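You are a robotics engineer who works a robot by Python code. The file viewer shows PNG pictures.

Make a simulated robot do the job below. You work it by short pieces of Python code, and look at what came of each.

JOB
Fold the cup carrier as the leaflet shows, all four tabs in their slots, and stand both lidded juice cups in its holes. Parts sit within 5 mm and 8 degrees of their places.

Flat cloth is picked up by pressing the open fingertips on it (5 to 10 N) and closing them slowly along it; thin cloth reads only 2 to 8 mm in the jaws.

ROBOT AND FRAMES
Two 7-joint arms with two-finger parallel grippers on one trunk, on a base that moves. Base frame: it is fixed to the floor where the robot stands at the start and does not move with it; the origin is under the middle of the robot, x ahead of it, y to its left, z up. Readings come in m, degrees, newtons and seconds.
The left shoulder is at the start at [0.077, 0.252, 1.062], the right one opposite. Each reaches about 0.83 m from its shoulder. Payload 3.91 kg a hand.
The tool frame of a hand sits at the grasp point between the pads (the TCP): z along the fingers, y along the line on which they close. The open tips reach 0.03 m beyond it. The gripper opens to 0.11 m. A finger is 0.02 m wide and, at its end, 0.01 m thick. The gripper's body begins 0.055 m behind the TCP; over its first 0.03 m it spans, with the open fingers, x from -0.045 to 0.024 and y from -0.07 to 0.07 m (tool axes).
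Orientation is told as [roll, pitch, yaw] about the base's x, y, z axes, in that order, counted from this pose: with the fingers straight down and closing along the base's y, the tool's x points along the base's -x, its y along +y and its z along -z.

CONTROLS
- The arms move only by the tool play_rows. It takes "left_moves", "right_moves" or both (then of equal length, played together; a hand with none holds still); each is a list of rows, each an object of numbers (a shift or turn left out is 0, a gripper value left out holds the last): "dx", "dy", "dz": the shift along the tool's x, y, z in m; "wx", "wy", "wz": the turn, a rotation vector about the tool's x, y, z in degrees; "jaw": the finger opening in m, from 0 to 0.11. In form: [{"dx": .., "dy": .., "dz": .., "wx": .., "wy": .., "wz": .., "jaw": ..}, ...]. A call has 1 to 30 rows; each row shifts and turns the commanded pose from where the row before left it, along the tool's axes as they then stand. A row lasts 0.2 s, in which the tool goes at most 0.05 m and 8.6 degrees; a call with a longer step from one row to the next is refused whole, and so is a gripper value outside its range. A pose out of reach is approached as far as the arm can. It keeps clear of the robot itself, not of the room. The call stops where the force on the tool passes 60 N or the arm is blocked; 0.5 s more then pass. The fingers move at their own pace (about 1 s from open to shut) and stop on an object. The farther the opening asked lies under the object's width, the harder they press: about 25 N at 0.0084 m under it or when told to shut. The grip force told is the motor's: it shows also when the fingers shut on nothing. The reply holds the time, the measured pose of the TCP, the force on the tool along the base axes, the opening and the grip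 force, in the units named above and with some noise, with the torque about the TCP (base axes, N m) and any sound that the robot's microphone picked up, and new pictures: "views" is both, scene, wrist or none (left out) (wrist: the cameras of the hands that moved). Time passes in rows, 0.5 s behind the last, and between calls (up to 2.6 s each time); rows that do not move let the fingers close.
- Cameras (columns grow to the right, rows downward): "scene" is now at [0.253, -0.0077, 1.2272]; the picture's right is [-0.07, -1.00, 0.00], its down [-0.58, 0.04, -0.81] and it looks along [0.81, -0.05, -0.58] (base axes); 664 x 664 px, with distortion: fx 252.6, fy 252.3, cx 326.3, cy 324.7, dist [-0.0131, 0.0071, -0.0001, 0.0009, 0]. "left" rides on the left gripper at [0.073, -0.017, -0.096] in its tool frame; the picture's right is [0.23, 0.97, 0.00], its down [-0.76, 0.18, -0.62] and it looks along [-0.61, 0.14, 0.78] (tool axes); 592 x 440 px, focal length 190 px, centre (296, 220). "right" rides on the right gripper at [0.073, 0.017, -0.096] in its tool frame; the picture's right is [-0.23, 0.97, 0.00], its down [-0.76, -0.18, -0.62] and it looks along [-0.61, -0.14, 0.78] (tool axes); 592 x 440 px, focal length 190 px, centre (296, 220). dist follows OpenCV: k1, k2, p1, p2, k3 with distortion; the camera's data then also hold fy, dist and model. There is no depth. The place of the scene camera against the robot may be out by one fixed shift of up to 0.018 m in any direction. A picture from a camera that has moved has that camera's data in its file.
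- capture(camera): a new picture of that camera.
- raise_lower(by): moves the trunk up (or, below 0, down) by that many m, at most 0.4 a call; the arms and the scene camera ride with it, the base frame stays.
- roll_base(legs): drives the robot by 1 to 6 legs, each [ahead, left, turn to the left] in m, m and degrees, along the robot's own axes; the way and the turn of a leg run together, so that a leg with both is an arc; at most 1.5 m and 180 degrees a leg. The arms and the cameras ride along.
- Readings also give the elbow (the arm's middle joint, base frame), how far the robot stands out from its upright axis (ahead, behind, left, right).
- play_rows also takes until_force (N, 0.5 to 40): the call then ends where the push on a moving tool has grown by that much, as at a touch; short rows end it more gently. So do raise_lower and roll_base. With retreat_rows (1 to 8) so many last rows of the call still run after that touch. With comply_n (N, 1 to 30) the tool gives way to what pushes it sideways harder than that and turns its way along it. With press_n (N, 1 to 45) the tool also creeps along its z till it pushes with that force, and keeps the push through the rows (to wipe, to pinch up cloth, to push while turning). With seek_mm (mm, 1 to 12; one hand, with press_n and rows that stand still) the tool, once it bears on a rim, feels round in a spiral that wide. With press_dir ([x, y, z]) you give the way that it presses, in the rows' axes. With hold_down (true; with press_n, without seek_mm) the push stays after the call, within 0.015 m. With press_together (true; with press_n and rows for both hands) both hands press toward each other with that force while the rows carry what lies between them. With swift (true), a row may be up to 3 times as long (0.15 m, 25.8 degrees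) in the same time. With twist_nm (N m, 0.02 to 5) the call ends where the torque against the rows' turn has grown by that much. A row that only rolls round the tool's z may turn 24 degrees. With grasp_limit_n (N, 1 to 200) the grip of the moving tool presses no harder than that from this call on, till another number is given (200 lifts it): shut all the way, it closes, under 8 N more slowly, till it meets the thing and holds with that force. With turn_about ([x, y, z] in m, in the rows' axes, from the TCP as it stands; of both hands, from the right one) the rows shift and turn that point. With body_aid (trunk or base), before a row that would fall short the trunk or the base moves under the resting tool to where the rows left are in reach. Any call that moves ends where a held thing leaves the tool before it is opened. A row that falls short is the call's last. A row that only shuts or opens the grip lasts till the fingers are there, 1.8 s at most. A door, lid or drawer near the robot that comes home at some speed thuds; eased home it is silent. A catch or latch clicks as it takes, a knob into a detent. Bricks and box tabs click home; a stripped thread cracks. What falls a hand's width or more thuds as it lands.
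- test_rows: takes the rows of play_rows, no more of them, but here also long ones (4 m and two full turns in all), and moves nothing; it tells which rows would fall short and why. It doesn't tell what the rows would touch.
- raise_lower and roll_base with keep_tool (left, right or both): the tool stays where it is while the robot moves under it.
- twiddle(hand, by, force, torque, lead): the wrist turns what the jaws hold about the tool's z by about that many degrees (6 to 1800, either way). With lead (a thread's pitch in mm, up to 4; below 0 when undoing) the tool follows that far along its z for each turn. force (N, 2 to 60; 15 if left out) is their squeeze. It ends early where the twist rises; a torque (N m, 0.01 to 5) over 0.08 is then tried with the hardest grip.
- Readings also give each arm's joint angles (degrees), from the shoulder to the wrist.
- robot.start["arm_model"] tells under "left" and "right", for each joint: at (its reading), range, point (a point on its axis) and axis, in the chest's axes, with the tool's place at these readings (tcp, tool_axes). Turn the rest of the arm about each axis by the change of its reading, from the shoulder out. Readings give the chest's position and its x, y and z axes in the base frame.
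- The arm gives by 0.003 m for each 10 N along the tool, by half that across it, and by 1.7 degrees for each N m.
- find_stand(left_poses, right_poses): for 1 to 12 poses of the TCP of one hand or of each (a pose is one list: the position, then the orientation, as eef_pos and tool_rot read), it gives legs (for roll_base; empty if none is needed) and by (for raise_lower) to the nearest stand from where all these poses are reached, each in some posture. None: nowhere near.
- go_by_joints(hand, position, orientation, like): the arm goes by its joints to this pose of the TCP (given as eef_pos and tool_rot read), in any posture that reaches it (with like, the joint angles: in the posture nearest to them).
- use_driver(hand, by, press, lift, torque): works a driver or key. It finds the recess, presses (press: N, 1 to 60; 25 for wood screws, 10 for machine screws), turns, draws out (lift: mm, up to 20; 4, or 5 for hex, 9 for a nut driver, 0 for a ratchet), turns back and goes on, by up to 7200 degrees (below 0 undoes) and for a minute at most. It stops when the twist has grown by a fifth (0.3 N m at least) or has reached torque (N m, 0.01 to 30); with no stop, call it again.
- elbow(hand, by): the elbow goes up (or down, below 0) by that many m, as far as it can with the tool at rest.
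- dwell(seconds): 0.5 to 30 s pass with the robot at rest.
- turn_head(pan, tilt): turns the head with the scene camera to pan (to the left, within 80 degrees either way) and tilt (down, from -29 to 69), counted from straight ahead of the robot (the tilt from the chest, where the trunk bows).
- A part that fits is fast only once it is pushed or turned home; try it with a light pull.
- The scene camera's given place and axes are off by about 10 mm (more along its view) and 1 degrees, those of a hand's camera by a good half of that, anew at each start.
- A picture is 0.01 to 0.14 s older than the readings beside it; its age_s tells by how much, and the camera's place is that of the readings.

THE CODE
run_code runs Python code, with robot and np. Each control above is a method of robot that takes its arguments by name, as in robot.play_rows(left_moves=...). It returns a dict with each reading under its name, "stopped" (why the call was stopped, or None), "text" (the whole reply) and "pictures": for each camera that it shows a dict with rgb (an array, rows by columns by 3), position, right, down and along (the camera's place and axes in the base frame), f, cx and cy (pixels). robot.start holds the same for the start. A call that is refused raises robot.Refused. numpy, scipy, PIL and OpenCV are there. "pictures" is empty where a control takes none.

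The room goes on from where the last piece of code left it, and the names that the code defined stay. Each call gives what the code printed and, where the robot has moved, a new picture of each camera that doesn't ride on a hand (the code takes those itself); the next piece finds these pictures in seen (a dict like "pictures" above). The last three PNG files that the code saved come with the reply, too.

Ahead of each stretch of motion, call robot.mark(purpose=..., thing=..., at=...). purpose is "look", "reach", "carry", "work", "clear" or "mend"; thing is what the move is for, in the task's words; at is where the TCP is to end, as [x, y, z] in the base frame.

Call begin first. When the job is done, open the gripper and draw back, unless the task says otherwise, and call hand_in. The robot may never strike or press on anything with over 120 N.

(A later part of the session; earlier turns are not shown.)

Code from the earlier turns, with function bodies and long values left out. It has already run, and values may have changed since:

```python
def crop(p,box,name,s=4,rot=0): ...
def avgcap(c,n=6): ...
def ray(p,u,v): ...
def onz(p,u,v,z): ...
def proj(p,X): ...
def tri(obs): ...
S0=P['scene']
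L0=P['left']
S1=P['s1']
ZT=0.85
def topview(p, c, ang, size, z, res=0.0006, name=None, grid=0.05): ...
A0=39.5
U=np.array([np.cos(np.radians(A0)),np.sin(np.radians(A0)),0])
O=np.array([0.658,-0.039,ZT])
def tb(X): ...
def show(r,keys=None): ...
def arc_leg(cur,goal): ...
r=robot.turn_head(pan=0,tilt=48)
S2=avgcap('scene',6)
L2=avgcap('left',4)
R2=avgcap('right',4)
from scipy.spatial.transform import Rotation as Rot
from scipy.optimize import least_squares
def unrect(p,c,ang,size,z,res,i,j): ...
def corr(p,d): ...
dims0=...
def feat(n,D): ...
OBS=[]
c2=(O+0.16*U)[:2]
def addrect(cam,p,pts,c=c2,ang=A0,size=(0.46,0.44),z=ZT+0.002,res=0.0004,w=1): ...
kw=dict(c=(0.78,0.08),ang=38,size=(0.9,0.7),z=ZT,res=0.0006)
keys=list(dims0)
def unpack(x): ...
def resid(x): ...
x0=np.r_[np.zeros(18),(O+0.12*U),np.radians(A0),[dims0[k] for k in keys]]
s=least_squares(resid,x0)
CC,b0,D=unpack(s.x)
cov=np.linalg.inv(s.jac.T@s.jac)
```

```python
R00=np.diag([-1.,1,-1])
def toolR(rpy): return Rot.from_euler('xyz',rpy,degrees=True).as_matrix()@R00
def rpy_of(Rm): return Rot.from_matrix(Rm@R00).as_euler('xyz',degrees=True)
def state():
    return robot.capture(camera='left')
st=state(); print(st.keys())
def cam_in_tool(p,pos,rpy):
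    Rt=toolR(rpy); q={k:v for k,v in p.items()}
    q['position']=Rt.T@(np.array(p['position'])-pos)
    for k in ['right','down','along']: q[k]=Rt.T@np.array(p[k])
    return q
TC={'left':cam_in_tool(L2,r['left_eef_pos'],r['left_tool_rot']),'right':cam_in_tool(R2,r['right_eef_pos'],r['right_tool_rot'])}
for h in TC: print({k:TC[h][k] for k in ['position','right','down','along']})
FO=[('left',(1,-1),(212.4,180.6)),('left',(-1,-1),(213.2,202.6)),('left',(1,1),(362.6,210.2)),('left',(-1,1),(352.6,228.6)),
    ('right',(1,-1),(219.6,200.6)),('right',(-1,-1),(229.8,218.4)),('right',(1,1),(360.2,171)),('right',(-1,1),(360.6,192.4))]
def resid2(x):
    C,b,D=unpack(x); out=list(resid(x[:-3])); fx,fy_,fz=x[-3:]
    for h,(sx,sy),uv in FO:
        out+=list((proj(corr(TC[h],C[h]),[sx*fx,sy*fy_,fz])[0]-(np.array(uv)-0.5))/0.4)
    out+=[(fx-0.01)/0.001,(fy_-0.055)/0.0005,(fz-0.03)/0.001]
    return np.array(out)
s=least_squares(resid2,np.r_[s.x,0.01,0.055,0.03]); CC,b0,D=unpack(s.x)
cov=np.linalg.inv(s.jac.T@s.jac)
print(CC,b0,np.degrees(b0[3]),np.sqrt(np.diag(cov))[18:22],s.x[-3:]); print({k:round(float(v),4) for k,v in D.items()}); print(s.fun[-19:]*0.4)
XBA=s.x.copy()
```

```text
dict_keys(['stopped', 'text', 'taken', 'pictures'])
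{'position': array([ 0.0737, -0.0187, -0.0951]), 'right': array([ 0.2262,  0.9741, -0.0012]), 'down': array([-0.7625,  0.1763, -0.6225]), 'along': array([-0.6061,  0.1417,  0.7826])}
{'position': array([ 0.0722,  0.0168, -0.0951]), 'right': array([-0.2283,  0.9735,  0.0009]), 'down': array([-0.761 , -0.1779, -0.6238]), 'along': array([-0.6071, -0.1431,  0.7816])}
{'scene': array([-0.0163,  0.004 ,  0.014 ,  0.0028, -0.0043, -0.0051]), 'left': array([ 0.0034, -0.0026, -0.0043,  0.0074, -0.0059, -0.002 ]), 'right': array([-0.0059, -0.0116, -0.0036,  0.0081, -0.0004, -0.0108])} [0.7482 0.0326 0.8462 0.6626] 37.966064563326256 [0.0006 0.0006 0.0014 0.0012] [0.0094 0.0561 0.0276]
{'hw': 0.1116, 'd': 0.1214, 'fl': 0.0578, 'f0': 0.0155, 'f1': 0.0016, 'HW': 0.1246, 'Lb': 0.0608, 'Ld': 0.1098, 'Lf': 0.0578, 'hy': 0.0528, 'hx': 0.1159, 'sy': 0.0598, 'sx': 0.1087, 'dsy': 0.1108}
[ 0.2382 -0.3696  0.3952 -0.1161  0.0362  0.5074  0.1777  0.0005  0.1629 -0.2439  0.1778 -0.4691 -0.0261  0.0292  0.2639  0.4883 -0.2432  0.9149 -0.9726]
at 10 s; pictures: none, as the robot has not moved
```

```python
def priors(x):
    sg=np.array([.014,.014,.014,.012,.012,.018]+[.008,.008,.008,.007,.007,.011]*2)
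    return list(x[:18]/sg)
def resid2(x):
    C,b,D=unpack(x); out=[]
    Rz=Rot.from_euler('z',b[3]).as_matrix()
    for cam,p,n,uv,w in OBS:
        X=b[:3]+Rz@np.array([*feat(n,D),0])
        out+=list((proj(corr(p,C[cam]),X)[0]-uv)*w/0.4)
    out+=priors(x)+[(D[k]-dims0[k])/0.004 for k in keys]
    fx,fy_,fz=x[-3:]
    for h,(sx,sy),uv in FO:
        out+=list((proj(corr(TC[h],C[h]),[sx*fx,sy*fy_,fz])[0]-(np.array(uv)-0.5))/0.4)
    out+=[(fx-0.01)/0.001,(fy_-0.055)/0.0005,(fz-0.03)/0.001]
    return np.array(out)
s=least_squares(resid2,XBA); CC,b0,D=unpack(s.x)
cov=np.linalg.inv(s.jac.T@s.jac)
print(CC,b0,np.degrees(b0[3]),np.sqrt(np.diag(cov))[18:22],s.x[-3:]); print({k:round(float(v),4) for k,v in D.items()}); print(s.fun[-19:]*0.4, np.sqrt(np.mean(s.fun[:2*len(OBS)]**2))*0.4)
XBA=s.x.copy()
# work frame W: origin at middle of base's back crease at start, on table; X away, Y left
AW=np.degrees(b0[3]); RW=Rot.from_euler('z',b0[3]).as_matrix(); OW=np.array([b0[0],b0[1],b0[2]-0.002])
def toW(X): return (np.array(X)-OW)@RW
def frW(X): return np.array(X)@RW.T+OW
S2c=corr(S2,CC['scene']);R2c=corr(R2,CC['right']);L2c=corr(L2,CC['left'])
print('edge',[toW(onz(S2c,*unrect(S2,c2,A0,(0.46,0.44),ZT+0.002,0.0004,i,j),OW[2])) for i,j in [(10,1019),(600,1026),(1140,1033)]])
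print('edge',[toW(onz(R2c,*unrect(R2,c2,A0,(0.46,0.44),ZT+0.002,0.0004,i,j),OW[2])) for i,j in [(10,1018),(600,1035),(1140,1053)]])
print('box',[toW(onz(S2c,*unrect(S2,c2,A0,(0.46,0.44),ZT+0.002,0.0004,i,j),OW[2])) for i,j in [(62,855),(76,380)]])
print('robot',toW([0.3279,-0.3121,0]))
```

```text
{'scene': array([-0.0161,  0.0036,  0.0139,  0.0031, -0.0047, -0.0057]), 'left': array([ 0.0024, -0.0022, -0.0046,  0.0073, -0.0058, -0.0029]), 'right': array([-0.0069, -0.0123, -0.0037,  0.0083, -0.0003, -0.0119])} [0.7483 0.0326 0.8469 0.6629] 37.98127411850503 [0.0006 0.0006 0.0015 0.0013] [0.0094 0.0564 0.0274]
{'hw': 0.1116, 'd': 0.1215, 'fl': 0.0578, 'f0': 0.0155, 'f1': 0.0016, 'HW': 0.1246, 'Lb': 0.0608, 'Ld': 0.1098, 'Lf': 0.0578, 'hy': 0.0528, 'hx': 0.116, 'sy': 0.0598, 'sx': 0.1087, 'dsy': 0.1109}
[ 0.228  -0.3828  0.3828 -0.1239  0.0348  0.5333  0.1569  0.0173  0.1815 -0.2601  0.2048 -0.4989 -0.0867  0.0517  0.2102  0.5067 -0.2206  1.1594 -1.0597] 0.4464353603864257
edge [array([-0.1487,  0.2277,  0.    ]), array([-0.1489, -0.0144,  0.    ]), array([-0.1493, -0.2347,  0.    ])]
edge [array([-0.1467,  0.2389,  0.    ]), array([-0.1473, -0.003 ,  0.    ]), array([-0.149 , -0.2278,  0.    ])]
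box [array([-0.0818,  0.2068,  0.    ]), array([0.1097, 0.2024, 0.    ])]
robot [-0.5435 -0.013  -0.8449]
at 10 s; pictures: none, as the robot has not moved
```

```python
AM=robot.start['arm_model']
LAST=r
def fk(h,q,full=False):
    m=AM[h]; Rm=np.eye(3); t=np.zeros(3); pts=[];axs=[]
    for i in range(7):
        a=np.array(m['axis'][i]);a=a/np.linalg.norm(a); p=np.array(m['point'][i])
        pts.append(Rm@p+t); axs.append(Rm@a)
        Ri=Rot.from_rotvec(a*np.radians(q[i]-m['at'][i])).as_matrix()
        t=t+Rm@(p-Ri@p); Rm=Rm@Ri
    T=np.array(m['tool_axes']).T
    if full: return Rm@np.array(m['tcp'])+t,Rm@T,np.array(pts),np.array(axs)
    return Rm@np.array(m['tcp'])+t,Rm@T
def chest(rd): return np.array(rd['chest position']),np.array(rd['chest axes']).T
def fkW(h,q,rd=None):
    cp,cR=chest(rd or LAST); p,Rm,pts,_=fk(h,q,True)
    return toW(cR@p+cp),RW.T@cR@Rm,toW(pts@cR.T+cp)
for h in ['left','right']:
    p,Rm,pts=fkW(h,LAST[h+'_joint angles']); print(p,toW(LAST[h+'_eef_pos']),rpy_of(RW@Rm),pts[1],pts[3],pts[5])
def ik(h,pW,RWt,q0,rd=None,off=np.zeros(3),it=60):
    cp,cR=chest(rd or LAST); pt=cR.T@(frW(np.array(pW)-off)-cp); Rt=cR.T@RW@RWt
    rg=np.array(AM[h]['range']); q=np.clip(np.array(q0,float),rg[:,0],rg[:,1])
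    for k in range(it):
        p,Rm,pts,axs=fk(h,q,True)
        e=np.r_[pt-p,0.3*Rot.from_matrix(Rt@Rm.T).as_rotvec()]
        if np.linalg.norm(e)<2e-4: break
        J=np.r_[np.cross(axs,p-pts).T,0.3*axs.T]
        act=np.ones(7,bool)
        for _ in range(3):
            Ja=J*act; dq=np.degrees(Ja.T@np.linalg.solve(Ja@Ja.T+1e-4*np.eye(6),e))
            bad=((q+dq<rg[:,0])&(q<=rg[:,0]+1e-6))|((q+dq>rg[:,1])&(q>=rg[:,1]-1e-6))
            if not (bad&act).any(): break
            act&=~bad
        dq*=min(1,20/max(1e-9,np.abs(dq).max())); q=np.clip(q+dq,rg[:,0],rg[:,1])
    return q,np.linalg.norm(e)
def Rax(x=None,z=None,y=None):
    z=np.array(z,float);z/=np.linalg.norm(z)
    if x is not None:
        x=np.array(x,float);x=x-z*(x@z);x/=np.linalg.norm(x);y=np.cross(z,x)
    else:
        y=np.array(y,float);y=y-z*(y@z);y/=np.linalg.norm(y);x=np.cross(y,z)
    return np.stack([x,y,z],1)
def Rw(ax,deg): return Rot.from_euler(ax,deg,degrees=True).as_matrix()
rng=np.random.default_rng(0)
def sols(h,p,Rm,n=40,off=np.zeros(3)):
    rg=np.array(AM[h]['range']); out=[]
    for i in range(n):
        q,e=ik(h,p,Rm,rng.uniform(rg[:,0],rg[:,1]),off=off)
        if e<1e-3: out.append(q)
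    return out
for nm,x in [('cam outboard',[0,1,0]),('cam inboard',[0,-1,0])]:
    print(nm)
    for q in sorted(sols('left',[-0.19,0.145,0],Rax(x=x,z=[1,0,0]),30),key=lambda q:q[2]): print(q.round(0),fkW('left',q)[2][3].round(2))
```

```text
[-0.0168  0.2523  0.3751] [-0.0167  0.2546  0.3755] [-0.1051 -0.0469 39.5459] [-0.5008  0.2366  0.3405] [-0.2371  0.4216  0.4297] [-0.017   0.2527  0.5651]
[-0.2106 -0.1668  0.3111] [-0.21   -0.1655  0.3114] [-0.0531 -0.0852 39.4859] [-0.4875 -0.2673  0.3405] [-0.203  -0.4413  0.3607] [-0.2109 -0.1666  0.501 ]
cam outboard
[  77.   30. -133.  120.  -51. -114.   27.] [-0.27  0.39  0.15]
[  67.   36. -121.  120.  -59. -105.   21.] [-0.31  0.42  0.13]
[  64.   37. -118.  120.  -61. -103.   19.] [-0.33  0.42  0.12]
[ -13.    6.  -22.  120.   73.   21. -169.] [-0.66  0.25  0.05]
[ -13.    6.  -22.  120.   72.   21. -169.] [-0.66  0.25  0.05]
[ -13.    3.  -20.  120.   68.   18. -166.] [-0.67  0.24  0.05]
[ -14.    1.  -18.  120. -117.  -15.   18.] [-0.67  0.23  0.05]
[ -16.   -5.  -14.  120. -139.  -10.   37.] [-0.68  0.19  0.06]
[ -16.   -6.  -14.  120.   37.   10. -140.] [-0.68  0.19  0.06]
[ -17.   -8.  -12.  120. -159.   -8.   55.] [-0.68  0.18  0.06]
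[ -17.   -9.  -12.  120. -161.   -8.   57.] [-0.68  0.18  0.07]
[ -17.   -9.  -12.  120. -163.   -8.   59.] [-0.68  0.17  0.07]
[-18. -13.  -9. 120. -15.   8. -91.] [-0.68  0.15  0.07]
[-18. -15.  -8. 120. 149.  -9. 104.] [-0.68  0.14  0.07]
[-19. -22.  -4. 120. -60.  14. -50.] [-0.67  0.11  0.09]
[-19. -23.  -3. 120. -63.  15. -47.] [-0.67  0.1   0.09]
cam inboard
[  77.   30. -133.  120.  -51. -115. -152.] [-0.27  0.39  0.15]
[  72.   34. -127.  120.  -56. -109. -157.] [-0.29  0.41  0.14]
[ 42.  42. -92. 120. 109.  86.  12.] [-0.41  0.44  0.09]
[ 41.  42. -90. 120. 109.  85.  11.] [-0.42  0.44  0.09]
[ 35.  42. -84. 120. 107.  81.  10.] [-0.44  0.44  0.08]
[ 26.  40. -72. 120. 103.  73.   8.] [-0.48  0.43  0.07]
[ -12.    6.  -22.  120. -107.  -21. -170.] [-0.66  0.26  0.05]
[-14.   1. -19. 120.  64.  16.  16.] [-0.67  0.23  0.05]
[ -17.   -9.  -12.  120. -164.   -8. -120.] [-0.68  0.17  0.07]
[-18. -15.  -8. 120. 149.  -9. -76.] [-0.68  0.14  0.07]
[-19. -23.  -3. 120. 117. -15. -48.] [-0.67  0.1   0.09]
[-19. -23.  -3. 120. 117. -15. -48.] [-0.67  0.1   0.09]
at 10 s; pictures: none, as the robot has not moved
```

```python
def Rlev(psi):
    a=np.radians(psi); return Rax(z=[np.cos(a),-np.sin(a),0],x=[-np.sin(a),-np.cos(a),0])
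def follow(h,poses,q0,off=np.zeros(3),pr=True,step=1,k0=0.3):
    rg=np.array(AM[h]['range']); mid=rg.mean(1); half=(rg[:,1]-rg[:,0])/2; q=np.array(q0,float); Q=[]
    for i,(p,Rm) in enumerate(poses):
        for rep in range(3):
            q,e=ik(h,p,Rm,q,off=off)
            pp,_,pts,axs=fk(h,q,True); J=np.r_[np.cross(axs,pp-pts).T,axs.T]
            n=np.linalg.svd(J)[2][-1]; g=((q-mid)/half)**5
            q=q-n*np.clip(30*k0*(n@g),-3,3)
        q,e=ik(h,p,Rm,q,off=off); Q.append(q)
        if pr and i%step==0: print(i,q.round(0),round(e,4),(fkW(h,q)[2][3]+off).round(2))
    return Q
hx=-0.07
for psi in [10,30,45]:
  for q0 in ([35,42,-84,120,107,81,10],[35,42,-84,120,-73,-81,-170]):
    print('psi',psi,q0)
    p0=np.array([hx-0.13,0.02,0]); c=np.array([hx,0.02,0])
    poses=[(c+Rw('y',t)@(p0-c),Rw('y',t)@Rlev(psi)) for t in range(0,91,5)]
    follow('left',poses,q0,step=3)
```

```text
psi 10 [35, 42, -84, 120, 107, 81, 10]
0 [ 35.  26. -86. 113. 105.  74.   2.] 0.0001 [-0.43  0.36  0.04]
3 [ 31.  24. -75. 127. 126.  73. -18.] 0.0001 [-0.45  0.35  0.03]
6 [ 29.  17. -62. 135. 149.  83. -38.] 0.0002 [-0.45  0.31  0.02]
9 [ 26.  -1. -44. 135. 162.  97. -60.] 0.0 [-0.45  0.21  0.01]
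12 [ 30. -22. -28. 128. 160. 112. -79.] 0.0 [-0.43  0.1   0.04]
15 [ 38. -23. -22. 116. 164. 115. -76.] 0.0481 [-0.39  0.1   0.06]
18 [ 46. -23. -16. 100. 164. 115. -76.] 0.1036 [-0.34  0.1   0.08]
psi 10 [35, 42, -84, 120, -73, -81, -170]
0 [  55.   24. -107.  113.  -64.  -92. -172.] 0.0 [-0.34  0.35  0.07]
3 [  71.   21. -114.  127.  -37. -102. -171.] 0.0001 [-0.27  0.34  0.12]
6 [  86.   20. -112.  135.   -7. -104. -163.] 0.0 [-0.22  0.33  0.19]
9 [ 105.   20. -111.  135.   25.  -91. -153.] 0.0 [-0.18  0.33  0.29]
12 [ 119.   22. -110.  128.   52.  -72. -158.] 0.0002 [-0.19  0.34  0.37]
15 [ 145.    9. -133.  115.   90.  -36. -172.] 0.0021 [-0.21  0.28  0.51]
18 [ 129.   37. -110.  110.   85.  -68. -172.] 0.2107 [-0.23  0.42  0.42]
psi 30 [35, 42, -84, 120, 107, 81, 10]
0 [ 43.  36. -90. 117. 106.  56.  11.] 0.0001 [-0.4   0.41  0.07]
3 [ 44.  38. -84. 130. 135.  56.  -6.] 0.0 [-0.39  0.42  0.08]
6 [ 58.  38. -85. 138. 164.  67.  -8.] 0.0001 [-0.33  0.42  0.12]
9 [ 128.   19. -147.  137.  164.   59.   67.] 0.0453 [-0.19  0.34  0.41]
12 [ 143.   15. -147.  126.  164.   24.   92.] 0.0578 [-0.21  0.32  0.49]
15 [ 150.   10. -147.  116.  164.   -2.  110.] 0.0221 [-0.23  0.28  0.53]
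18 [ 138.   19. -134.  102.  139.  -29.  133.] 0.0 [-0.21  0.33  0.47]
psi 30 [35, 42, -84, 120, -73, -81, -170]
0 [  46.   36.  -93.  117.  -74.  -58. -169.] 0.0 [-0.39  0.41  0.08]
3 [  68.   36. -109.  130.  -45.  -71. -170.] 0.0002 [-0.3   0.41  0.14]
6 [  88.   34. -115.  138.  -17.  -74. -162.] 0.0001 [-0.24  0.4   0.21]
9 [ 108.   32. -117.  138.   10.  -64. -152.] 0.0002 [-0.21  0.4   0.31]
12 [ 124.   31. -121.  131.   37.  -44. -153.] 0.0001 [-0.21  0.39  0.39]
15 [ 142.   20. -136.  119.   78.  -18. -172.] 0.0 [-0.22  0.34  0.48]
18 [ 144.   13. -143.  102.  -19.   25.  -64.] 0.0 [-0.21  0.3   0.5 ]
psi 45 [35, 42, -84, 120, 107, 81, 10]
0 [ 50.  42. -93. 117.  99.  41.  23.] 0.0 [-0.38  0.44  0.1 ]
3 [ 54.  45. -91. 128. 132.  39.   7.] 0.0 [-0.37  0.45  0.13]
6 [ 72.  46. -98. 135. 161.  44.   7.] 0.0001 [-0.31  0.46  0.18]
9 [ 122.   31. -136.  135.  164.   44.   55.] 0.0001 [-0.21  0.4   0.37]
12 [ 139.   23. -145.  129.  161.   25.   86.] 0.0001 [-0.21  0.36  0.46]
15 [ 139.   25. -141.  118.  146.    1.  113.] 0.0 [-0.22  0.37  0.46]
18 [ 124.   32. -120.  103.  134.  -28.  128.] 0.0 [-0.21  0.4   0.39]
psi 45 [35, 42, -84, 120, -73, -81, -170]
0 [  51.   42.  -94.  117.  -80.  -42. -157.] 0.0 [-0.38  0.44  0.11]
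3 [  65.   44. -102.  128.  -50.  -45. -165.] 0.0 [-0.33  0.45  0.15]
6 [  87.   43. -114.  135.  -26.  -49. -158.] 0.0 [-0.27  0.45  0.22]
9 [ 107.   40. -120.  135.   -4.  -41. -148.] 0.0001 [-0.24  0.44  0.3 ]
12 [ 124.   36. -127.  129.   16.  -25. -141.] 0.0 [-0.22  0.42  0.38]
15 [ 139.   26. -140.  118.   28.   -1. -129.] 0.0 [-0.22  0.37  0.46]
18 [ 141.   18. -145.  103.   17.   22. -104.] 0.0001 [-0.21  0.33  0.48]
at 10 s; pictures: none, as the robot has not moved
```

```python
from scipy.spatial.transform import Slerp, RotationSpline
from scipy.interpolate import CubicSpline, PchipInterpolator
def pose(h,rd=None):
    rd=rd or LAST
    return toW(rd[h+'_eef_pos']),RW.T@toolR(rd[h+'_tool_rot'])
def path(wps,n=None,vmax=0.035,wmax=7.0,ease=True):
    # smooth path through waypoints [(p,R)], returns n+1 poses
    ps=np.array([w[0] for w in wps],float); Rs=Rot.from_matrix([w[1] for w in wps])
    seg=[max(np.linalg.norm(ps[i+1]-ps[i])/vmax,np.degrees((Rs[i].inv()*Rs[i+1]).magnitude())/wmax,1e-3) for i in range(len(ps)-1)]
    t=np.r_[0,np.cumsum(seg)]
    if n is None: n=int(np.ceil(t[-1]*(1.2 if ease else 1)))+(1 if ease else 0)
    s=np.linspace(0,1,n+1)
    if ease: s=0.65*s+0.35*(0.5-0.5*np.cos(np.pi*s))
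    s=np.clip(s*t[-1],0,t[-1])
    pp=PchipInterpolator(t,ps)(s); RR=Slerp(t,Rs)(s).as_matrix()
    return list(zip(pp,RR))
def rows_of(poses,jaw=None):
    out=[]
    for i in range(len(poses)-1):
        (p0,Ra),(p1,Rb)=poses[i],poses[i+1]
        d=Ra.T@(p1-p0); w=np.degrees(Rot.from_matrix(Ra.T@Rb).as_rotvec())
        row=dict(dx=float(d[0]),dy=float(d[1]),dz=float(d[2]),wx=float(w[0]),wy=float(w[1]),wz=float(w[2]))
        j=jaw[i] if isinstance(jaw,(list,np.ndarray)) else jaw
        if j is not None: row['jaw']=float(j)
        out.append(row)
    return out
def rep(r):
    s=f"t={r['time']} stopped={r['stopped']}"
    for h in ['left','right']:
        p,Rm=pose(h,r); s+=f"\n {h}: p={p.round(4)} rpy={rpy_of(Rm).round(1)} F={(np.array(r[h+'_force'])@RW).round(1)} T={(np.array(r[h+'_torque'])@RW).round(2)} jaw={r[h+'_gripper_width']} g={r[h+'_grip_force']} q={np.round(r[h+'_joint angles']).astype(int)}"
    known=('time','left_','right_','trunk travel','robot x','stands out','chest','head pan')
    ex=[l for l in r['text'].split('\n') if not l.startswith(known)]
    print(s,ex if ex else '')
def play(**kw):
    global LAST
    r=robot.play_rows(**kw); LAST=r; rep(r); return r
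def mark(purpose,thing,pW): robot.mark(purpose=purpose,thing=thing,at=[round(float(v),3) for v in frW(pW)])
Rd=R00.copy()
pL,RL=pose('left'); pR,RR_=pose('right')
wl=[(pL,RL),(np.array([-0.19,0.20,0.29]),Rw('x',-42)@Rd),(np.array([-0.255,0.16,0.12]),Rw('x',-5)@Rlev(62)),(np.array([-0.25,0.155,-0.014]),Rlev(15))]
PL=path(wl); print(len(PL))
wr=[(pR,RR_),(np.array([-0.09,-0.05,0.17]),Rd),(np.array([-0.035,-0.012,0.05]),Rd)]
PR=path(wr,n=len(PL)-1)
follow('left',PL,LAST['left_joint angles'],step=2); follow('right',PR,LAST['right_joint angles'],step=4)
t=robot.test_rows(left_moves=rows_of(PL),right_moves=rows_of(PR)); print(t['text'])
```

```text
28
0 [ 132.   38.  -82.   79.  -77.  112. -136.] 0.0001 [-0.24  0.42  0.44]
2 [ 132.   46.  -83.   92.  -69.  105. -129.] 0.0 [-0.27  0.46  0.43]
4 [ 129.   54.  -81.  105.  -63.   96. -124.] 0.0 [-0.3   0.49  0.41]
6 [ 123.   63.  -76.  117.  -59.   86. -122.] 0.0 [-0.34  0.52  0.38]
8 [ 115.   72.  -73.  126.  -55.   73. -125.] 0.0 [-0.38  0.55  0.36]
10 [ 104.   81.  -72.  135.  -54.   56. -130.] 0.0 [-0.43  0.56  0.34]
12 [  93.   89.  -77.  142.  -53.   35. -141.] 0.0001 [-0.47  0.57  0.34]
14 [ -11.   85.   10.  144.  -40.   21. -167.] 0.0056 [-0.5   0.57  0.31]
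16 [ -11.   59.    2.  142.  -57.   27. -167.] 0.0 [-0.58  0.52  0.18]
18 [ -14.   25.    6.  136.  -68.   48. -169.] 0.0002 [-0.65  0.38  0.08]
20 [ -18.    4.   11.  135.  -81.   54. -172.] 0.0001 [-0.69  0.26  0.06]
22 [ -25.    3.    4.  134.  -87.   40. -172.] 0.0407 [-0.72  0.25  0.09]
24 [ -13.   43.  -31.  129. -114.  -24. -142.] 0.0 [-0.63  0.45  0.12]
26 [ -16.   33.  -29.  124. -116.  -25. -146.] 0.0001 [-0.66  0.4   0.1 ]
0 [117.  39. -63. 128. -67. 111. -86.] 0.0002 [-0.21 -0.45  0.38]
4 [127.  38. -81. 123. -69.  99. -91.] 0.0001 [-0.21 -0.44  0.42]
8 [128.  32. -89. 117. -73.  92. -94.] 0.0 [-0.2  -0.41  0.43]
12 [125.  26. -94. 110. -78.  88. -96.] 0.0 [-0.18 -0.38  0.41]
16 [121.  21. -98. 101. -82.  84. -99.] 0.0 [-0.17 -0.35  0.39]
20 [ 116.   16. -100.   93.  -86.   81. -102.] 0.0 [-0.16 -0.32  0.36]
24 [ 110.   12. -101.   85.  -90.   79. -106.] 0.0 [-0.16 -0.3   0.33]
left hand would fall short: row 13, 14, 23, 24, 25, 26, 27 (row 13: joint 4 at its end (1 is at the shoulder); short by 0.008 m and 2.0 degrees; another posture of the arm reaches the last pose; with body_aid the robot looks for a place from which the rows are in reach)
at 10 s; pictures: scene
```

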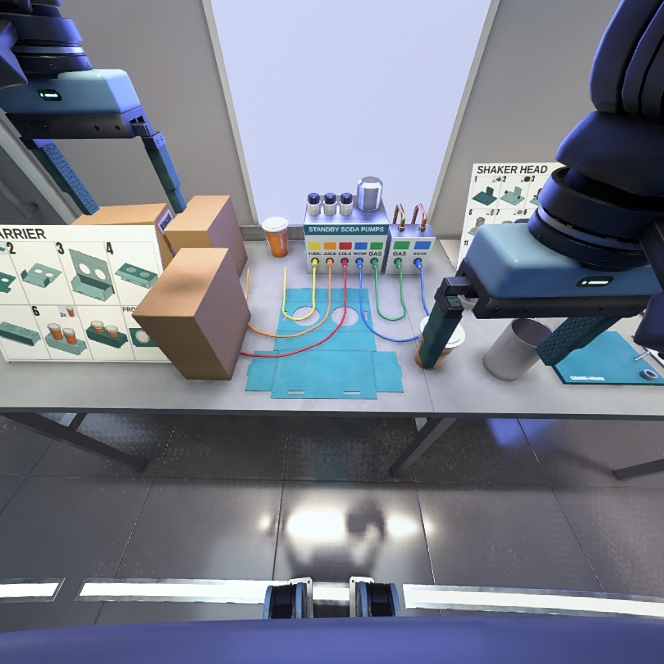

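```python
pL1=np.array([-0.25,0.155,-0.014])
qL1,e=ik('left',pL1,Rlev(15),[40,35,-88,120,105,70,5]); print(qL1,e)
q0=np.array(LAST['left_joint angles'])
PJ=[]
for s_ in np.linspace(0,1,13):
    q=q0+(qL1-q0)*s_; p,Rm,pts=fkW('left',q); PJ.append((p,Rm))
    print(p.round(3),'z',Rm[:,2].round(2),'x',Rm[:,0].round(2),'wr',pts[5].round(2),'el',pts[3].round(2))
```

```text
[ 33.7405  52.1262 -91.9448 122.2337  94.6761  71.9658  20.8385] 1.1624500952160872e-06
[-0.017  0.252  0.375] z [ 0. -0. -1.] x [-1.   -0.03 -0.  ] wr [-0.02  0.25  0.57] el [-0.24  0.42  0.43]
[-0.051  0.215  0.309] z [-0.27 -0.17 -0.95] x [-0.95 -0.11  0.29] wr [-0.    0.25  0.49] el [-0.23  0.43  0.39]
[-0.097  0.183  0.262] z [-0.53 -0.31 -0.79] x [-0.78 -0.17  0.6 ] wr [0.   0.24 0.41] el [-0.23  0.43  0.35]
[-0.144  0.158  0.237] z [-0.74 -0.42 -0.52] x [-0.48 -0.22  0.85] wr [-0.    0.24  0.34] el [-0.24  0.44  0.31]
[-0.184  0.14   0.23 ] z [-0.85 -0.49 -0.19] x [-0.07 -0.25  0.97] wr [-0.02  0.23  0.27] el [-0.25  0.44  0.28]
[-0.211  0.129  0.233] z [-0.83 -0.52  0.18] x [ 0.37 -0.28  0.89] wr [-0.05  0.23  0.2 ] el [-0.26  0.45  0.24]
[-0.221  0.126  0.238] z [-0.68 -0.52  0.52] x [ 0.72 -0.33  0.61] wr [-0.09  0.22  0.14] el [-0.28  0.46  0.21]
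[-0.216  0.128  0.235] z [-0.4  -0.48  0.78] x [ 0.89 -0.42  0.2 ] wr [-0.14  0.22  0.09] el [-0.31  0.46  0.19]
[-0.202  0.134  0.217] z [-0.05 -0.43  0.9 ] x [ 0.82 -0.54 -0.21] wr [-0.19  0.22  0.05] el [-0.33  0.46  0.16]
[-0.189  0.142  0.18 ] z [ 0.33 -0.37  0.87] x [ 0.54 -0.68 -0.5 ] wr [-0.25  0.21  0.01] el [-0.36  0.47  0.14]
[-0.187  0.149  0.124] z [ 0.66 -0.32  0.68] x [ 0.17 -0.82 -0.55] wr [-0.31  0.21 -0.01] el [-0.39  0.47  0.13]
[-0.206  0.154  0.056] z [ 0.88 -0.28  0.38] x [-0.14 -0.92 -0.35] wr [-0.37  0.21 -0.02] el [-0.43  0.48  0.12]
[-0.25   0.155 -0.014] z [ 0.97 -0.26 -0.  ] x [-0.26 -0.97 -0.  ] wr [-0.43  0.2  -0.01] el [-0.46  0.48  0.12]
at 10 s; pictures: none, as the robot has not moved
```

```python
pL1=np.array([-0.245,0.185,-0.014])
for psi in [35,45]:
    qL1,e=ik('left',pL1,Rlev(psi),[60,42,-100,117,-72,-50,-160]); print(qL1,e)
    for s_ in np.linspace(0,1,11):
        q=q0+(qL1-q0)*s_; p,Rm,pts=fkW('left',q)
        print(p.round(3),'z',Rm[:,2].round(2),'x',Rm[:,0].round(2),'wr',pts[5].round(2),'el',pts[3].round(2))
```

```text
[  51.1406   64.1625 -106.2398  119.9594  -97.7898  -58.3268 -136.9215] 2.6214195545061822e-05
[-0.017  0.252  0.375] z [ 0. -0. -1.] x [-1.   -0.03 -0.  ] wr [-0.02  0.25  0.57] el [-0.24  0.42  0.43]
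[0.016 0.231 0.294] z [ 0.08 -0.14 -0.99] x [-1.   -0.03 -0.08] wr [-0.    0.26  0.48] el [-0.24  0.43  0.39]
[0.032 0.209 0.216] z [ 0.16 -0.28 -0.95] x [-0.99 -0.06 -0.15] wr [0.   0.26 0.4 ] el [-0.24  0.45  0.35]
[0.033 0.188 0.145] z [ 0.23 -0.41 -0.88] x [-0.97 -0.09 -0.21] wr [-0.01  0.27  0.31] el [-0.25  0.46  0.32]
[0.018 0.169 0.083] z [ 0.29 -0.54 -0.79] x [-0.96 -0.15 -0.26] wr [-0.04  0.27  0.23] el [-0.27  0.47  0.28]
[-0.01   0.153  0.034] z [ 0.36 -0.65 -0.67] x [-0.93 -0.23 -0.28] wr [-0.08  0.28  0.16] el [-0.29  0.48  0.25]
[-0.049  0.142 -0.001] z [ 0.43 -0.73 -0.54] x [-0.9  -0.32 -0.28] wr [-0.13  0.28  0.1 ] el [-0.31  0.49  0.23]
[-0.094  0.138 -0.023] z [ 0.51 -0.77 -0.39] x [-0.86 -0.44 -0.25] wr [-0.19  0.28  0.05] el [-0.34  0.5   0.21]
[-0.144  0.143 -0.03 ] z [ 0.6  -0.76 -0.24] x [-0.8  -0.57 -0.19] wr [-0.26  0.29  0.01] el [-0.37  0.51  0.2 ]
[-0.195  0.158 -0.027] z [ 0.71 -0.7  -0.1 ] x [-0.71 -0.7  -0.1 ] wr [-0.33  0.29 -0.01] el [-0.4   0.52  0.19]
[-0.245  0.185 -0.014] z [ 0.82 -0.57 -0.  ] x [-0.57 -0.82 -0.  ] wr [-0.4   0.29 -0.01] el [-0.43  0.53  0.19]
[  56.2451   66.4519 -108.5335  117.5438 -108.5413  -51.5552 -124.9418] 1.0626581314455769e-06
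[-0.017  0.252  0.375] z [ 0. -0. -1.] x [-1.   -0.03 -0.  ] wr [-0.02  0.25  0.57] el [-0.24  0.42  0.43]
[0.017 0.238 0.296] z [ 0.09 -0.12 -0.99] x [-0.99 -0.07 -0.09] wr [-0.    0.26  0.48] el [-0.24  0.44  0.39]
[0.037 0.225 0.22 ] z [ 0.18 -0.23 -0.96] x [-0.98 -0.11 -0.16] wr [0.   0.27 0.4 ] el [-0.24  0.45  0.36]
[0.042 0.211 0.15 ] z [ 0.26 -0.34 -0.9 ] x [-0.96 -0.15 -0.22] wr [-0.01  0.28  0.32] el [-0.25  0.46  0.32]
[0.031 0.197 0.087] z [ 0.33 -0.45 -0.83] x [-0.94 -0.2  -0.27] wr [-0.03  0.28  0.24] el [-0.27  0.47  0.29]
[0.005 0.184 0.035] z [ 0.39 -0.56 -0.73] x [-0.92 -0.26 -0.29] wr [-0.07  0.29  0.17] el [-0.29  0.49  0.26]
[-0.033  0.172 -0.004] z [ 0.45 -0.66 -0.61] x [-0.9  -0.34 -0.29] wr [-0.12  0.3   0.11] el [-0.31  0.5   0.24]
[-0.081  0.165 -0.028] z [ 0.5  -0.73 -0.47] x [-0.87 -0.42 -0.27] wr [-0.18  0.3   0.06] el [-0.34  0.51  0.22]
[-0.135  0.163 -0.037] z [ 0.55 -0.77 -0.31] x [-0.83 -0.51 -0.21] wr [-0.24  0.31  0.02] el [-0.37  0.52  0.21]
[-0.191  0.169 -0.032] z [ 0.62 -0.77 -0.15] x [-0.78 -0.61 -0.12] wr [-0.31  0.31 -0.  ] el [-0.4   0.52  0.21]
[-0.245  0.185 -0.014] z [ 0.71 -0.71 -0.  ] x [-0.71 -0.71 -0.  ] wr [-0.38  0.32 -0.01] el [-0.43  0.53  0.2 ]
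at 10 s; pictures: none, as the robot has not moved
```

```python
def onplane(p,u,v,n,c):
    o,d=ray(p,u,v); n=np.array(n,float); return o+d*(c-o@n)/(d@n)
TL=corr(TC['left'],CC['left']); TR=corr(TC['right'],CC['right'])
for u,v in [(1163,251),(1205,258),(1222,280),(1270,378),(1315,395),(1380,535),(1470,690)]:
    print(onplane(TL,130+u/5-.5,160+v/5-.5,[1,0,0],0.0094).round(4))
def Rp(pitch,yaw,roll=0): return Rw('z',yaw)@Rw('y',-pitch)@Rd@Rw('z',roll)
wl=[(pL,RL),(np.array([-0.15,0.19,0.27]),Rp(8,-12)),(np.array([-0.215,0.165,0.12]),Rp(30,-25)),(np.array([-0.225,0.165,0.02]),Rp(45,-30))]
PL=path(wl,vmax=0.036); print(len(PL))
wr=[(pR,RR_),(np.array([-0.09,-0.05,0.17]),Rd),(np.array([-0.035,-0.012,0.05]),Rd)]
PR=path(wr,n=len(PL)-1)
follow('left',PL,LAST['left_joint angles'],step=2)
t=robot.test_rows(left_moves=rows_of(PL),right_moves=rows_of(PR)); print(t['text'])
```

```text
[0.0094 0.0567 0.0282]
[0.0094 0.064  0.0287]
[0.0094 0.065  0.0232]
[0.0094 0.0644 0.001 ]
[ 0.0094  0.0704 -0.0009]
[ 0.0094  0.0683 -0.0244]
[ 0.0094  0.0689 -0.0433]
17
0 [ 132.   38.  -82.   79.  -77.  112. -136.] 0.0001 [-0.24  0.42  0.44]
2 [ 134.   43.  -87.   93.  -73.  106. -130.] 0.0001 [-0.26  0.45  0.44]
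4 [ 134.   47.  -88.  107.  -73.  100. -125.] 0.0 [-0.28  0.46  0.44]
6 [ 132.   50.  -88.  121.  -76.   94. -120.] 0.0 [-0.28  0.48  0.42]
8 [ 127.   53.  -90.  135.  -87.   86. -115.] 0.0 [-0.29  0.49  0.4 ]
10 [ 110.   55.  -85.  144. -107.   84. -113.] 0.0161 [-0.29  0.5   0.34]
12 [  78.   55.  -70.  144. -130.   83. -124.] 0.0427 [-0.33  0.5   0.23]
14 [  57.   60.  -70.  144. -156.   67. -127.] 0.038 [-0.39  0.52  0.19]
16 [   5.   40.  -24.  144. -164.   64. -164.] 0.0105 [-0.56  0.44  0.08]
left hand would fall short: row 10, 11, 12, 13, 14, 15, 16 (row 10: joint 4 at its end (1 is at the shoulder); short by 0.022 m and 3.0 degrees; the last pose is in reach with the trunk moved by 0.05 m; with body_aid the robot looks for a place from which the rows are in reach)
at 10 s; pictures: scene
```

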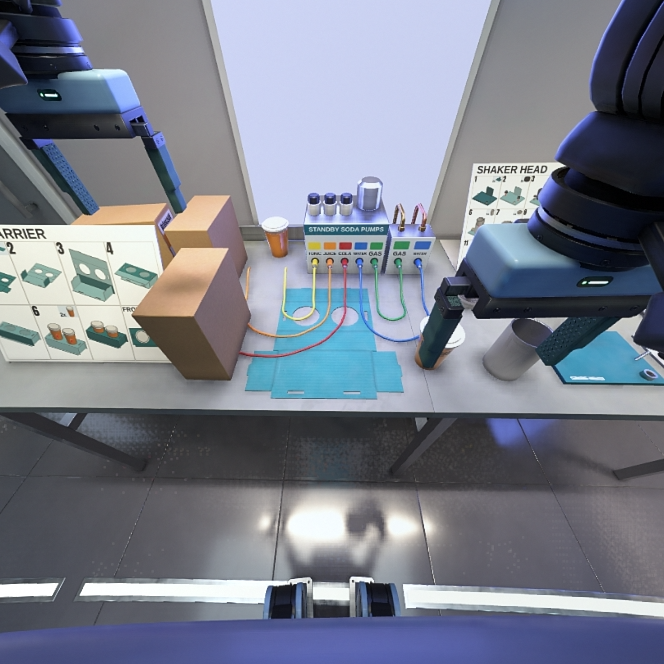

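```python
RLh=Rw('y',-20)@Rw('x',-40)@Rd
RRh=Rw('y',-20)@Rw('x',40)@Rd
wl=[(pL,RL),(np.array([-0.14,0.24,0.29]),Rw('y',-4)@Rw('x',-12)@Rd),(np.array([-0.185,0.222,0.14]),Rw('y',-13)@Rw('x',-28)@Rd),(np.array([-0.192,0.215,0.03]),RLh)]
PL=path(wl,vmax=0.036); print(len(PL))
wr=[(pR,RR_),(np.array([-0.09,-0.05,0.17]),Rd),(np.array([-0.035,-0.012,0.05]),Rd)]
PR=path(wr,n=len(PL)-1)
Q=follow('left',PL,LAST['left_joint angles'],step=2)
t=robot.test_rows(left_moves=rows_of(PL),right_moves=rows_of(PR)); print(t['text'])
P2=path([PL[-1],(np.array([-0.186,0.18,0.01]),RLh),(np.array([-0.186,0.17,0.06]),RLh),(np.array([-0.186,0.12,0.07]),RLh)])
follow('left',P2,Q[-1],step=2)
t=robot.test_rows(left_moves=rows_of(PL)+rows_of(P2)); print(t['text'])
```

```text
16
0 [ 132.   38.  -82.   79.  -77.  112. -136.] 0.0001 [-0.24  0.42  0.44]
2 [ 133.   46.  -85.   93.  -71.  106. -129.] 0.0001 [-0.27  0.46  0.44]
4 [ 132.   55.  -85.  109.  -69.   99. -124.] 0.0 [-0.3   0.5   0.42]
6 [ 126.   62.  -83.  121.  -71.   90. -121.] 0.0 [-0.33  0.52  0.39]
8 [ 117.   70.  -83.  131.  -78.   76. -122.] 0.0 [-0.37  0.54  0.36]
10 [ 105.   76.  -86.  137.  -89.   61. -125.] 0.0 [-0.4   0.56  0.33]
12 [  93.   79.  -90.  136.  -97.   46. -131.] 0.0 [-0.42  0.56  0.31]
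14 [  84.   78.  -92.  132. -100.   33. -139.] 0.0 [-0.42  0.56  0.29]
every row is in reach
0 [  80.   77.  -92.  130. -100.   28. -144.] 0.0 [-0.42  0.56  0.29]
2 [  76.   70.  -91.  128. -113.   28. -131.] 0.0 [-0.39  0.54  0.26]
4 [  80.   71.  -86.  134. -111.   35. -126.] 0.0 [-0.39  0.54  0.27]
6 [  79.   63.  -84.  136. -121.   41. -113.] 0.0 [-0.36  0.52  0.25]
every row is in reach
at 10 s; pictures: scene
```

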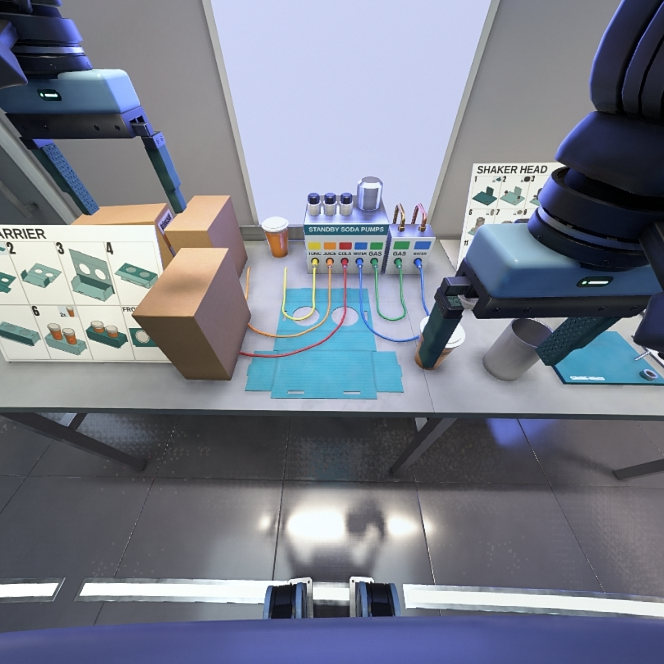

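```python
mark('reach','cup carrier',[-0.035,-0.012,0.033])
r=play(left_moves=rows_of(PL,jaw=0.001),right_moves=rows_of(PR,jaw=0.07),views='wrist')
L3=r['pictures']['left'];R3=r['pictures']['right']
L3=avgcap('left',3);R3=avgcap('right',3);ST3=r
crop(L3,(0,0,592,440),'b.png',2.5,rot=180)
crop(R3,(0,0,592,440),'c.png',2.5,rot=180)
```

```text
t=13.1 stopped=None
 left: p=[-0.1924  0.2142  0.0303] rpy=[-39.7 -20.   -0.2] F=[-0.5  0.4 -1.1] T=[-0.02  0.01 -0.02] jaw=0.0 g=18.9 q=[  90   77 -104  130 -101   25 -142]
 right: p=[-0.0345 -0.011   0.0522] rpy=[-0.1  0.   0.2] F=[ 0.6  0.7 -0.2] T=[-0.02 -0.04 -0.02] jaw=0.0701 g=0.1 q=[ 102   11  -93   80  -99   84 -109] ["left joints allow a turn about the tool's z of: [30.0, -310.0]", "right joints allow a turn about the tool's z of: [300.0, -60.0]"]
at 13 s; pictures: scene, b.png, c.png
```

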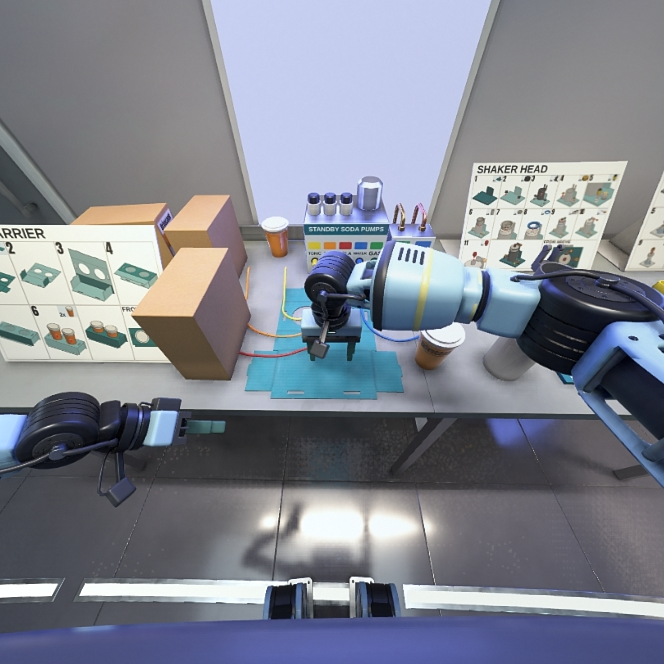

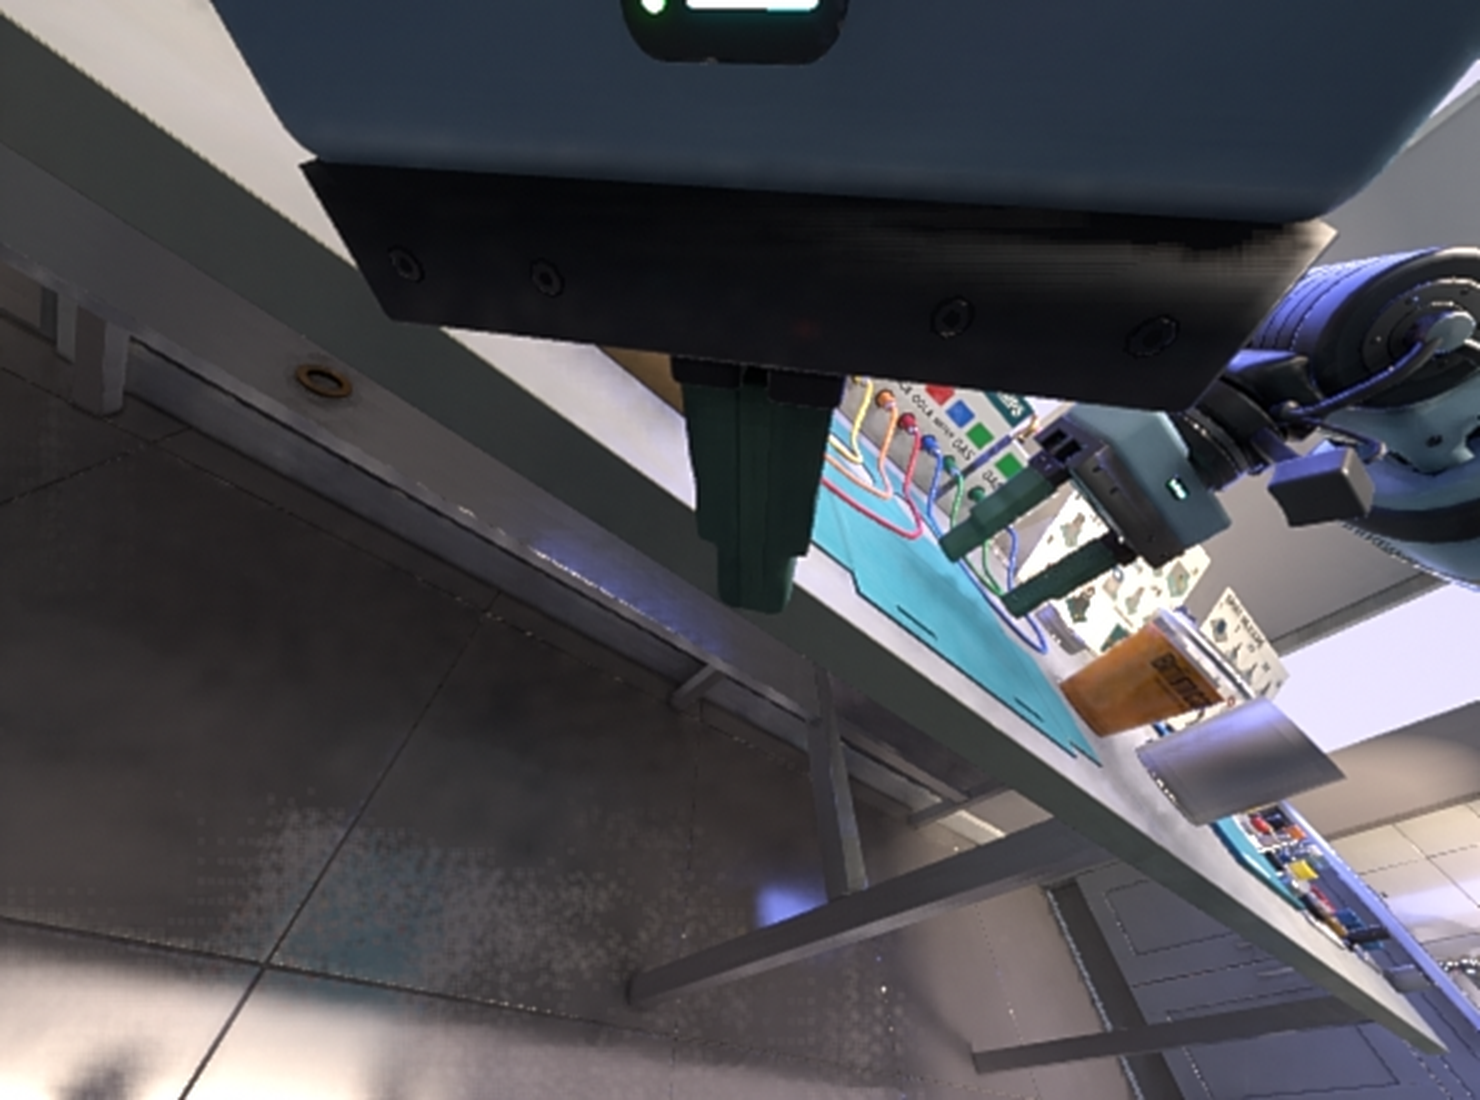

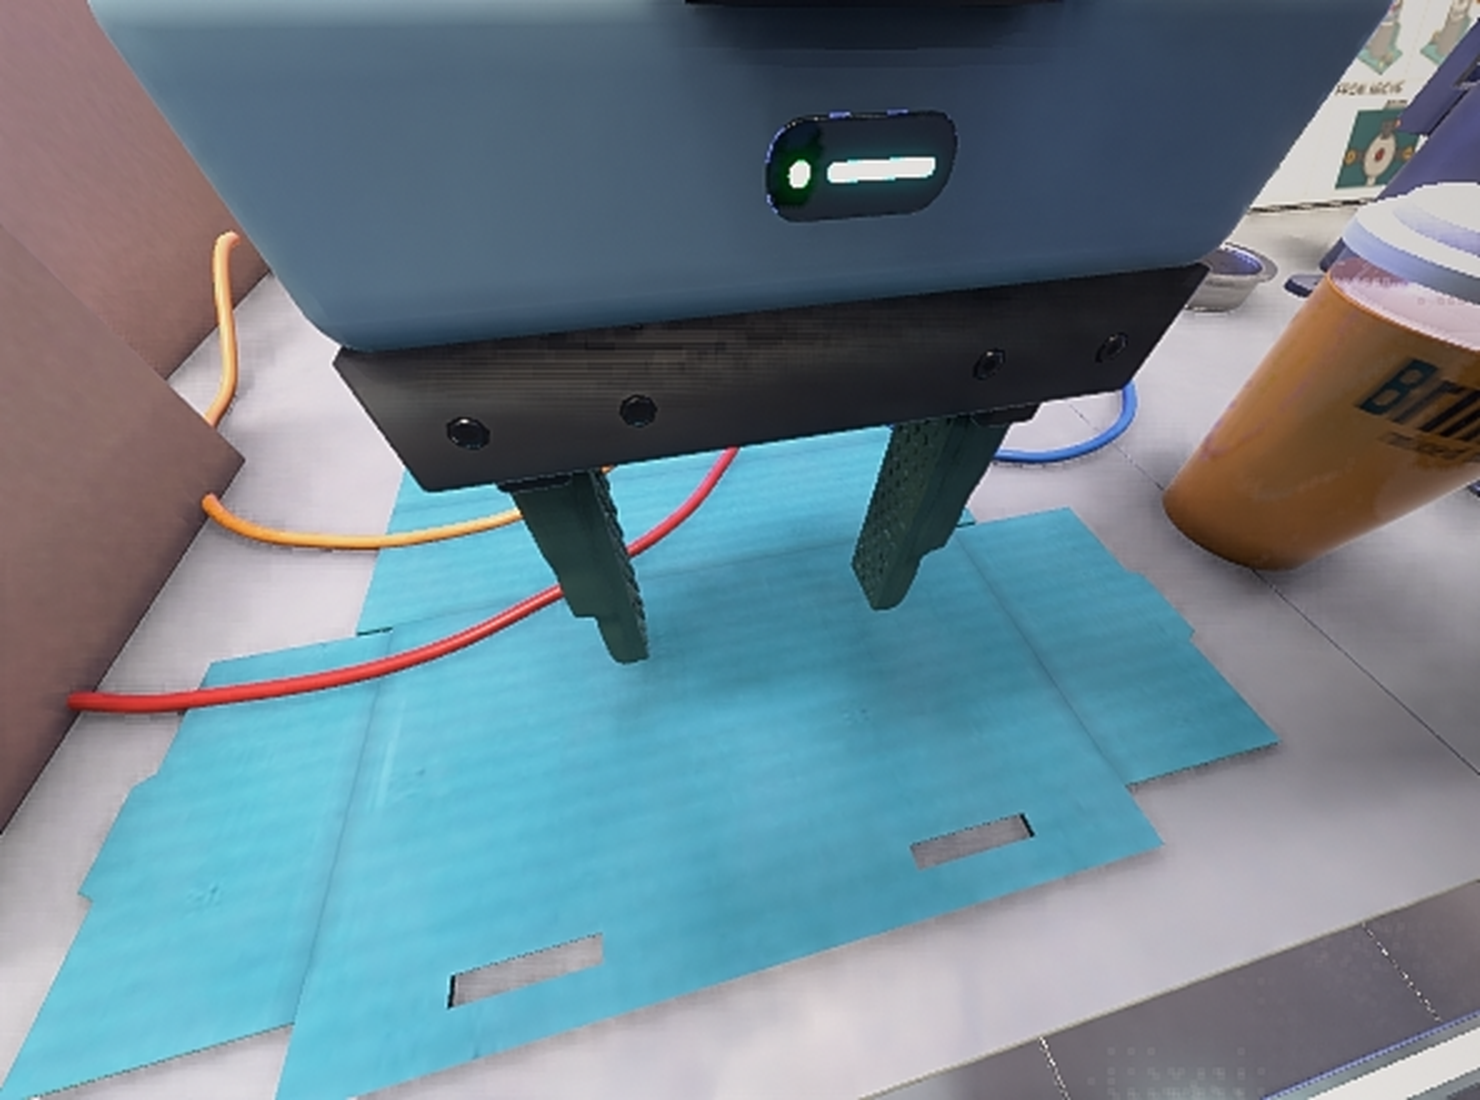

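```python
def px180(x,y,s=2.5): return np.array([592-x/s-0.5,440-y/s-0.5])
for n,xy in dict(FR=(1162,845),foR=(1278,742),boR=(1069,507),boL=(212,661),stripL=(357,633),stripR=(975,524),slotL=(526,969),slotR=(973,840)).items(): OBS.append(('right',R3,n,px180(*xy),0.7))
for n,xy in dict(FL=(857,591),FR=(1076,755),foR=(1102,764)).items(): OBS.append(('left',L3,n,px180(*xy),0.5))
mark('reach','cup carrier',[-0.035,-0.012,0.032])
r=play(right_moves=[dict(dz=0.004)]*8,until_force=4)
```

```text
t=15.1 stopped=stopped in row 8 (right hand): the force on the tool changed by as much as was asked; the commanded pose now lies on the row's line, as far along as the tool got
 left: p=[-0.1925  0.2142  0.0304] rpy=[-39.6 -20.   -0.2] F=[ 0.3 -0.2  0.5] T=[-0.06  0.02 -0.02] jaw=0.0 g=18.8 q=[  90   77 -104  130 -101   26 -142]
 right: p=[-0.0337 -0.0133  0.0276] rpy=[0.  0.  0.1] F=[-0.1  0.2 -1.2] T=[ 0.03 -0.01  0.  ] jaw=0.0701 g=0.5 q=[ 100   11  -94   79 -100   82 -109] ["right joints allow a turn about the tool's z of: [300.0, -60.0]", "stopped in row 8 (right hand): the force on the tool changed by as much as was asked; the commanded pose now lies on the row's line, as far along as the tool got"]
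at 15 s; pictures: scene
```

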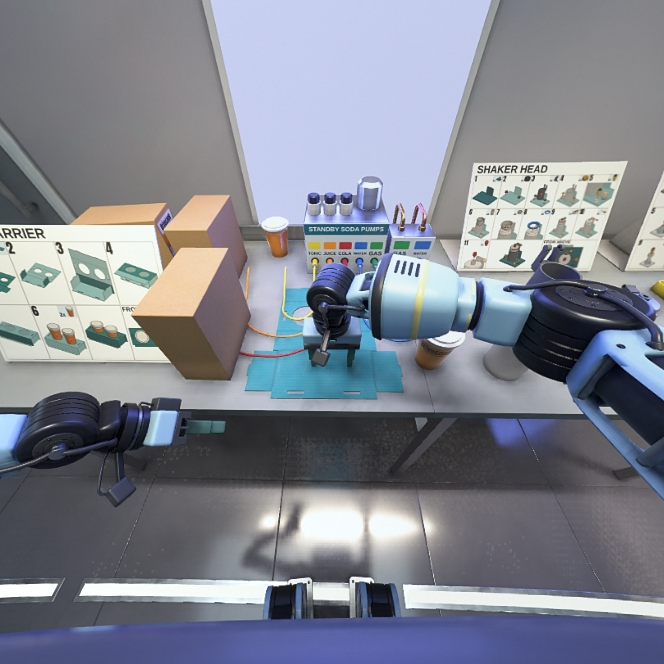

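```python
R4=avgcap('right',3)
s=least_squares(resid2,XBA); CC,b1,D=unpack(s.x)
cov=np.linalg.inv(s.jac.T@s.jac)
print(CC,toW(b1[:3]),np.degrees(b1[3])-AW,np.sqrt(np.diag(cov))[18:22],s.x[-3:]); print({k:round(float(v),4) for k,v in D.items()}); print(s.fun[-19:]*0.4, np.sqrt(np.mean(s.fun[:2*len(OBS)]**2))*0.4)
print((s.fun[2*len(OBS)-22:2*len(OBS)]*0.4).round(1))
XBA=s.x.copy()
crop(R4,(0,0,592,440),'c.png',2.5,rot=180)
```

```text
{'scene': array([-0.0166,  0.0038,  0.012 , -0.0002, -0.0031, -0.0031]), 'left': array([-0.0006,  0.0028,  0.0003,  0.0064, -0.0069, -0.0018]), 'right': array([-0.0065, -0.005 , -0.0049,  0.0068, -0.0008, -0.0108])} [ 0.0001  0.0032 -0.0002] 0.05169659668959525 [0.0004 0.0003 0.0008 0.001 ] [0.0094 0.0563 0.0283]
{'hw': 0.1115, 'd': 0.1207, 'fl': 0.0577, 'f0': 0.0153, 'f1': 0.0013, 'HW': 0.1242, 'Lb': 0.0608, 'Ld': 0.1098, 'Lf': 0.0578, 'hy': 0.0528, 'hx': 0.116, 'sy': 0.06, 'sx': 0.1082, 'dsy': 0.111}
[ 0.2636  0.0569  0.4472  0.3436  0.0906  0.2788  0.221  -0.2452  0.3703 -0.521   0.3164 -0.6615  0.346   0.1285  0.4709  0.5682 -0.2251  1.0278 -0.6704] 0.5610852086904997
[-0.5  0.4 -0.5  0.3  0.3 -0.5 -0.3 -0.3  0.  -0.1 -0.3  0.4 -0.7 -0.  -0.3 -0.1 -1.9 -0.9 -0.7 -0.8 -0.4 -0.7]
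at 15 s; pictures: c.png
```

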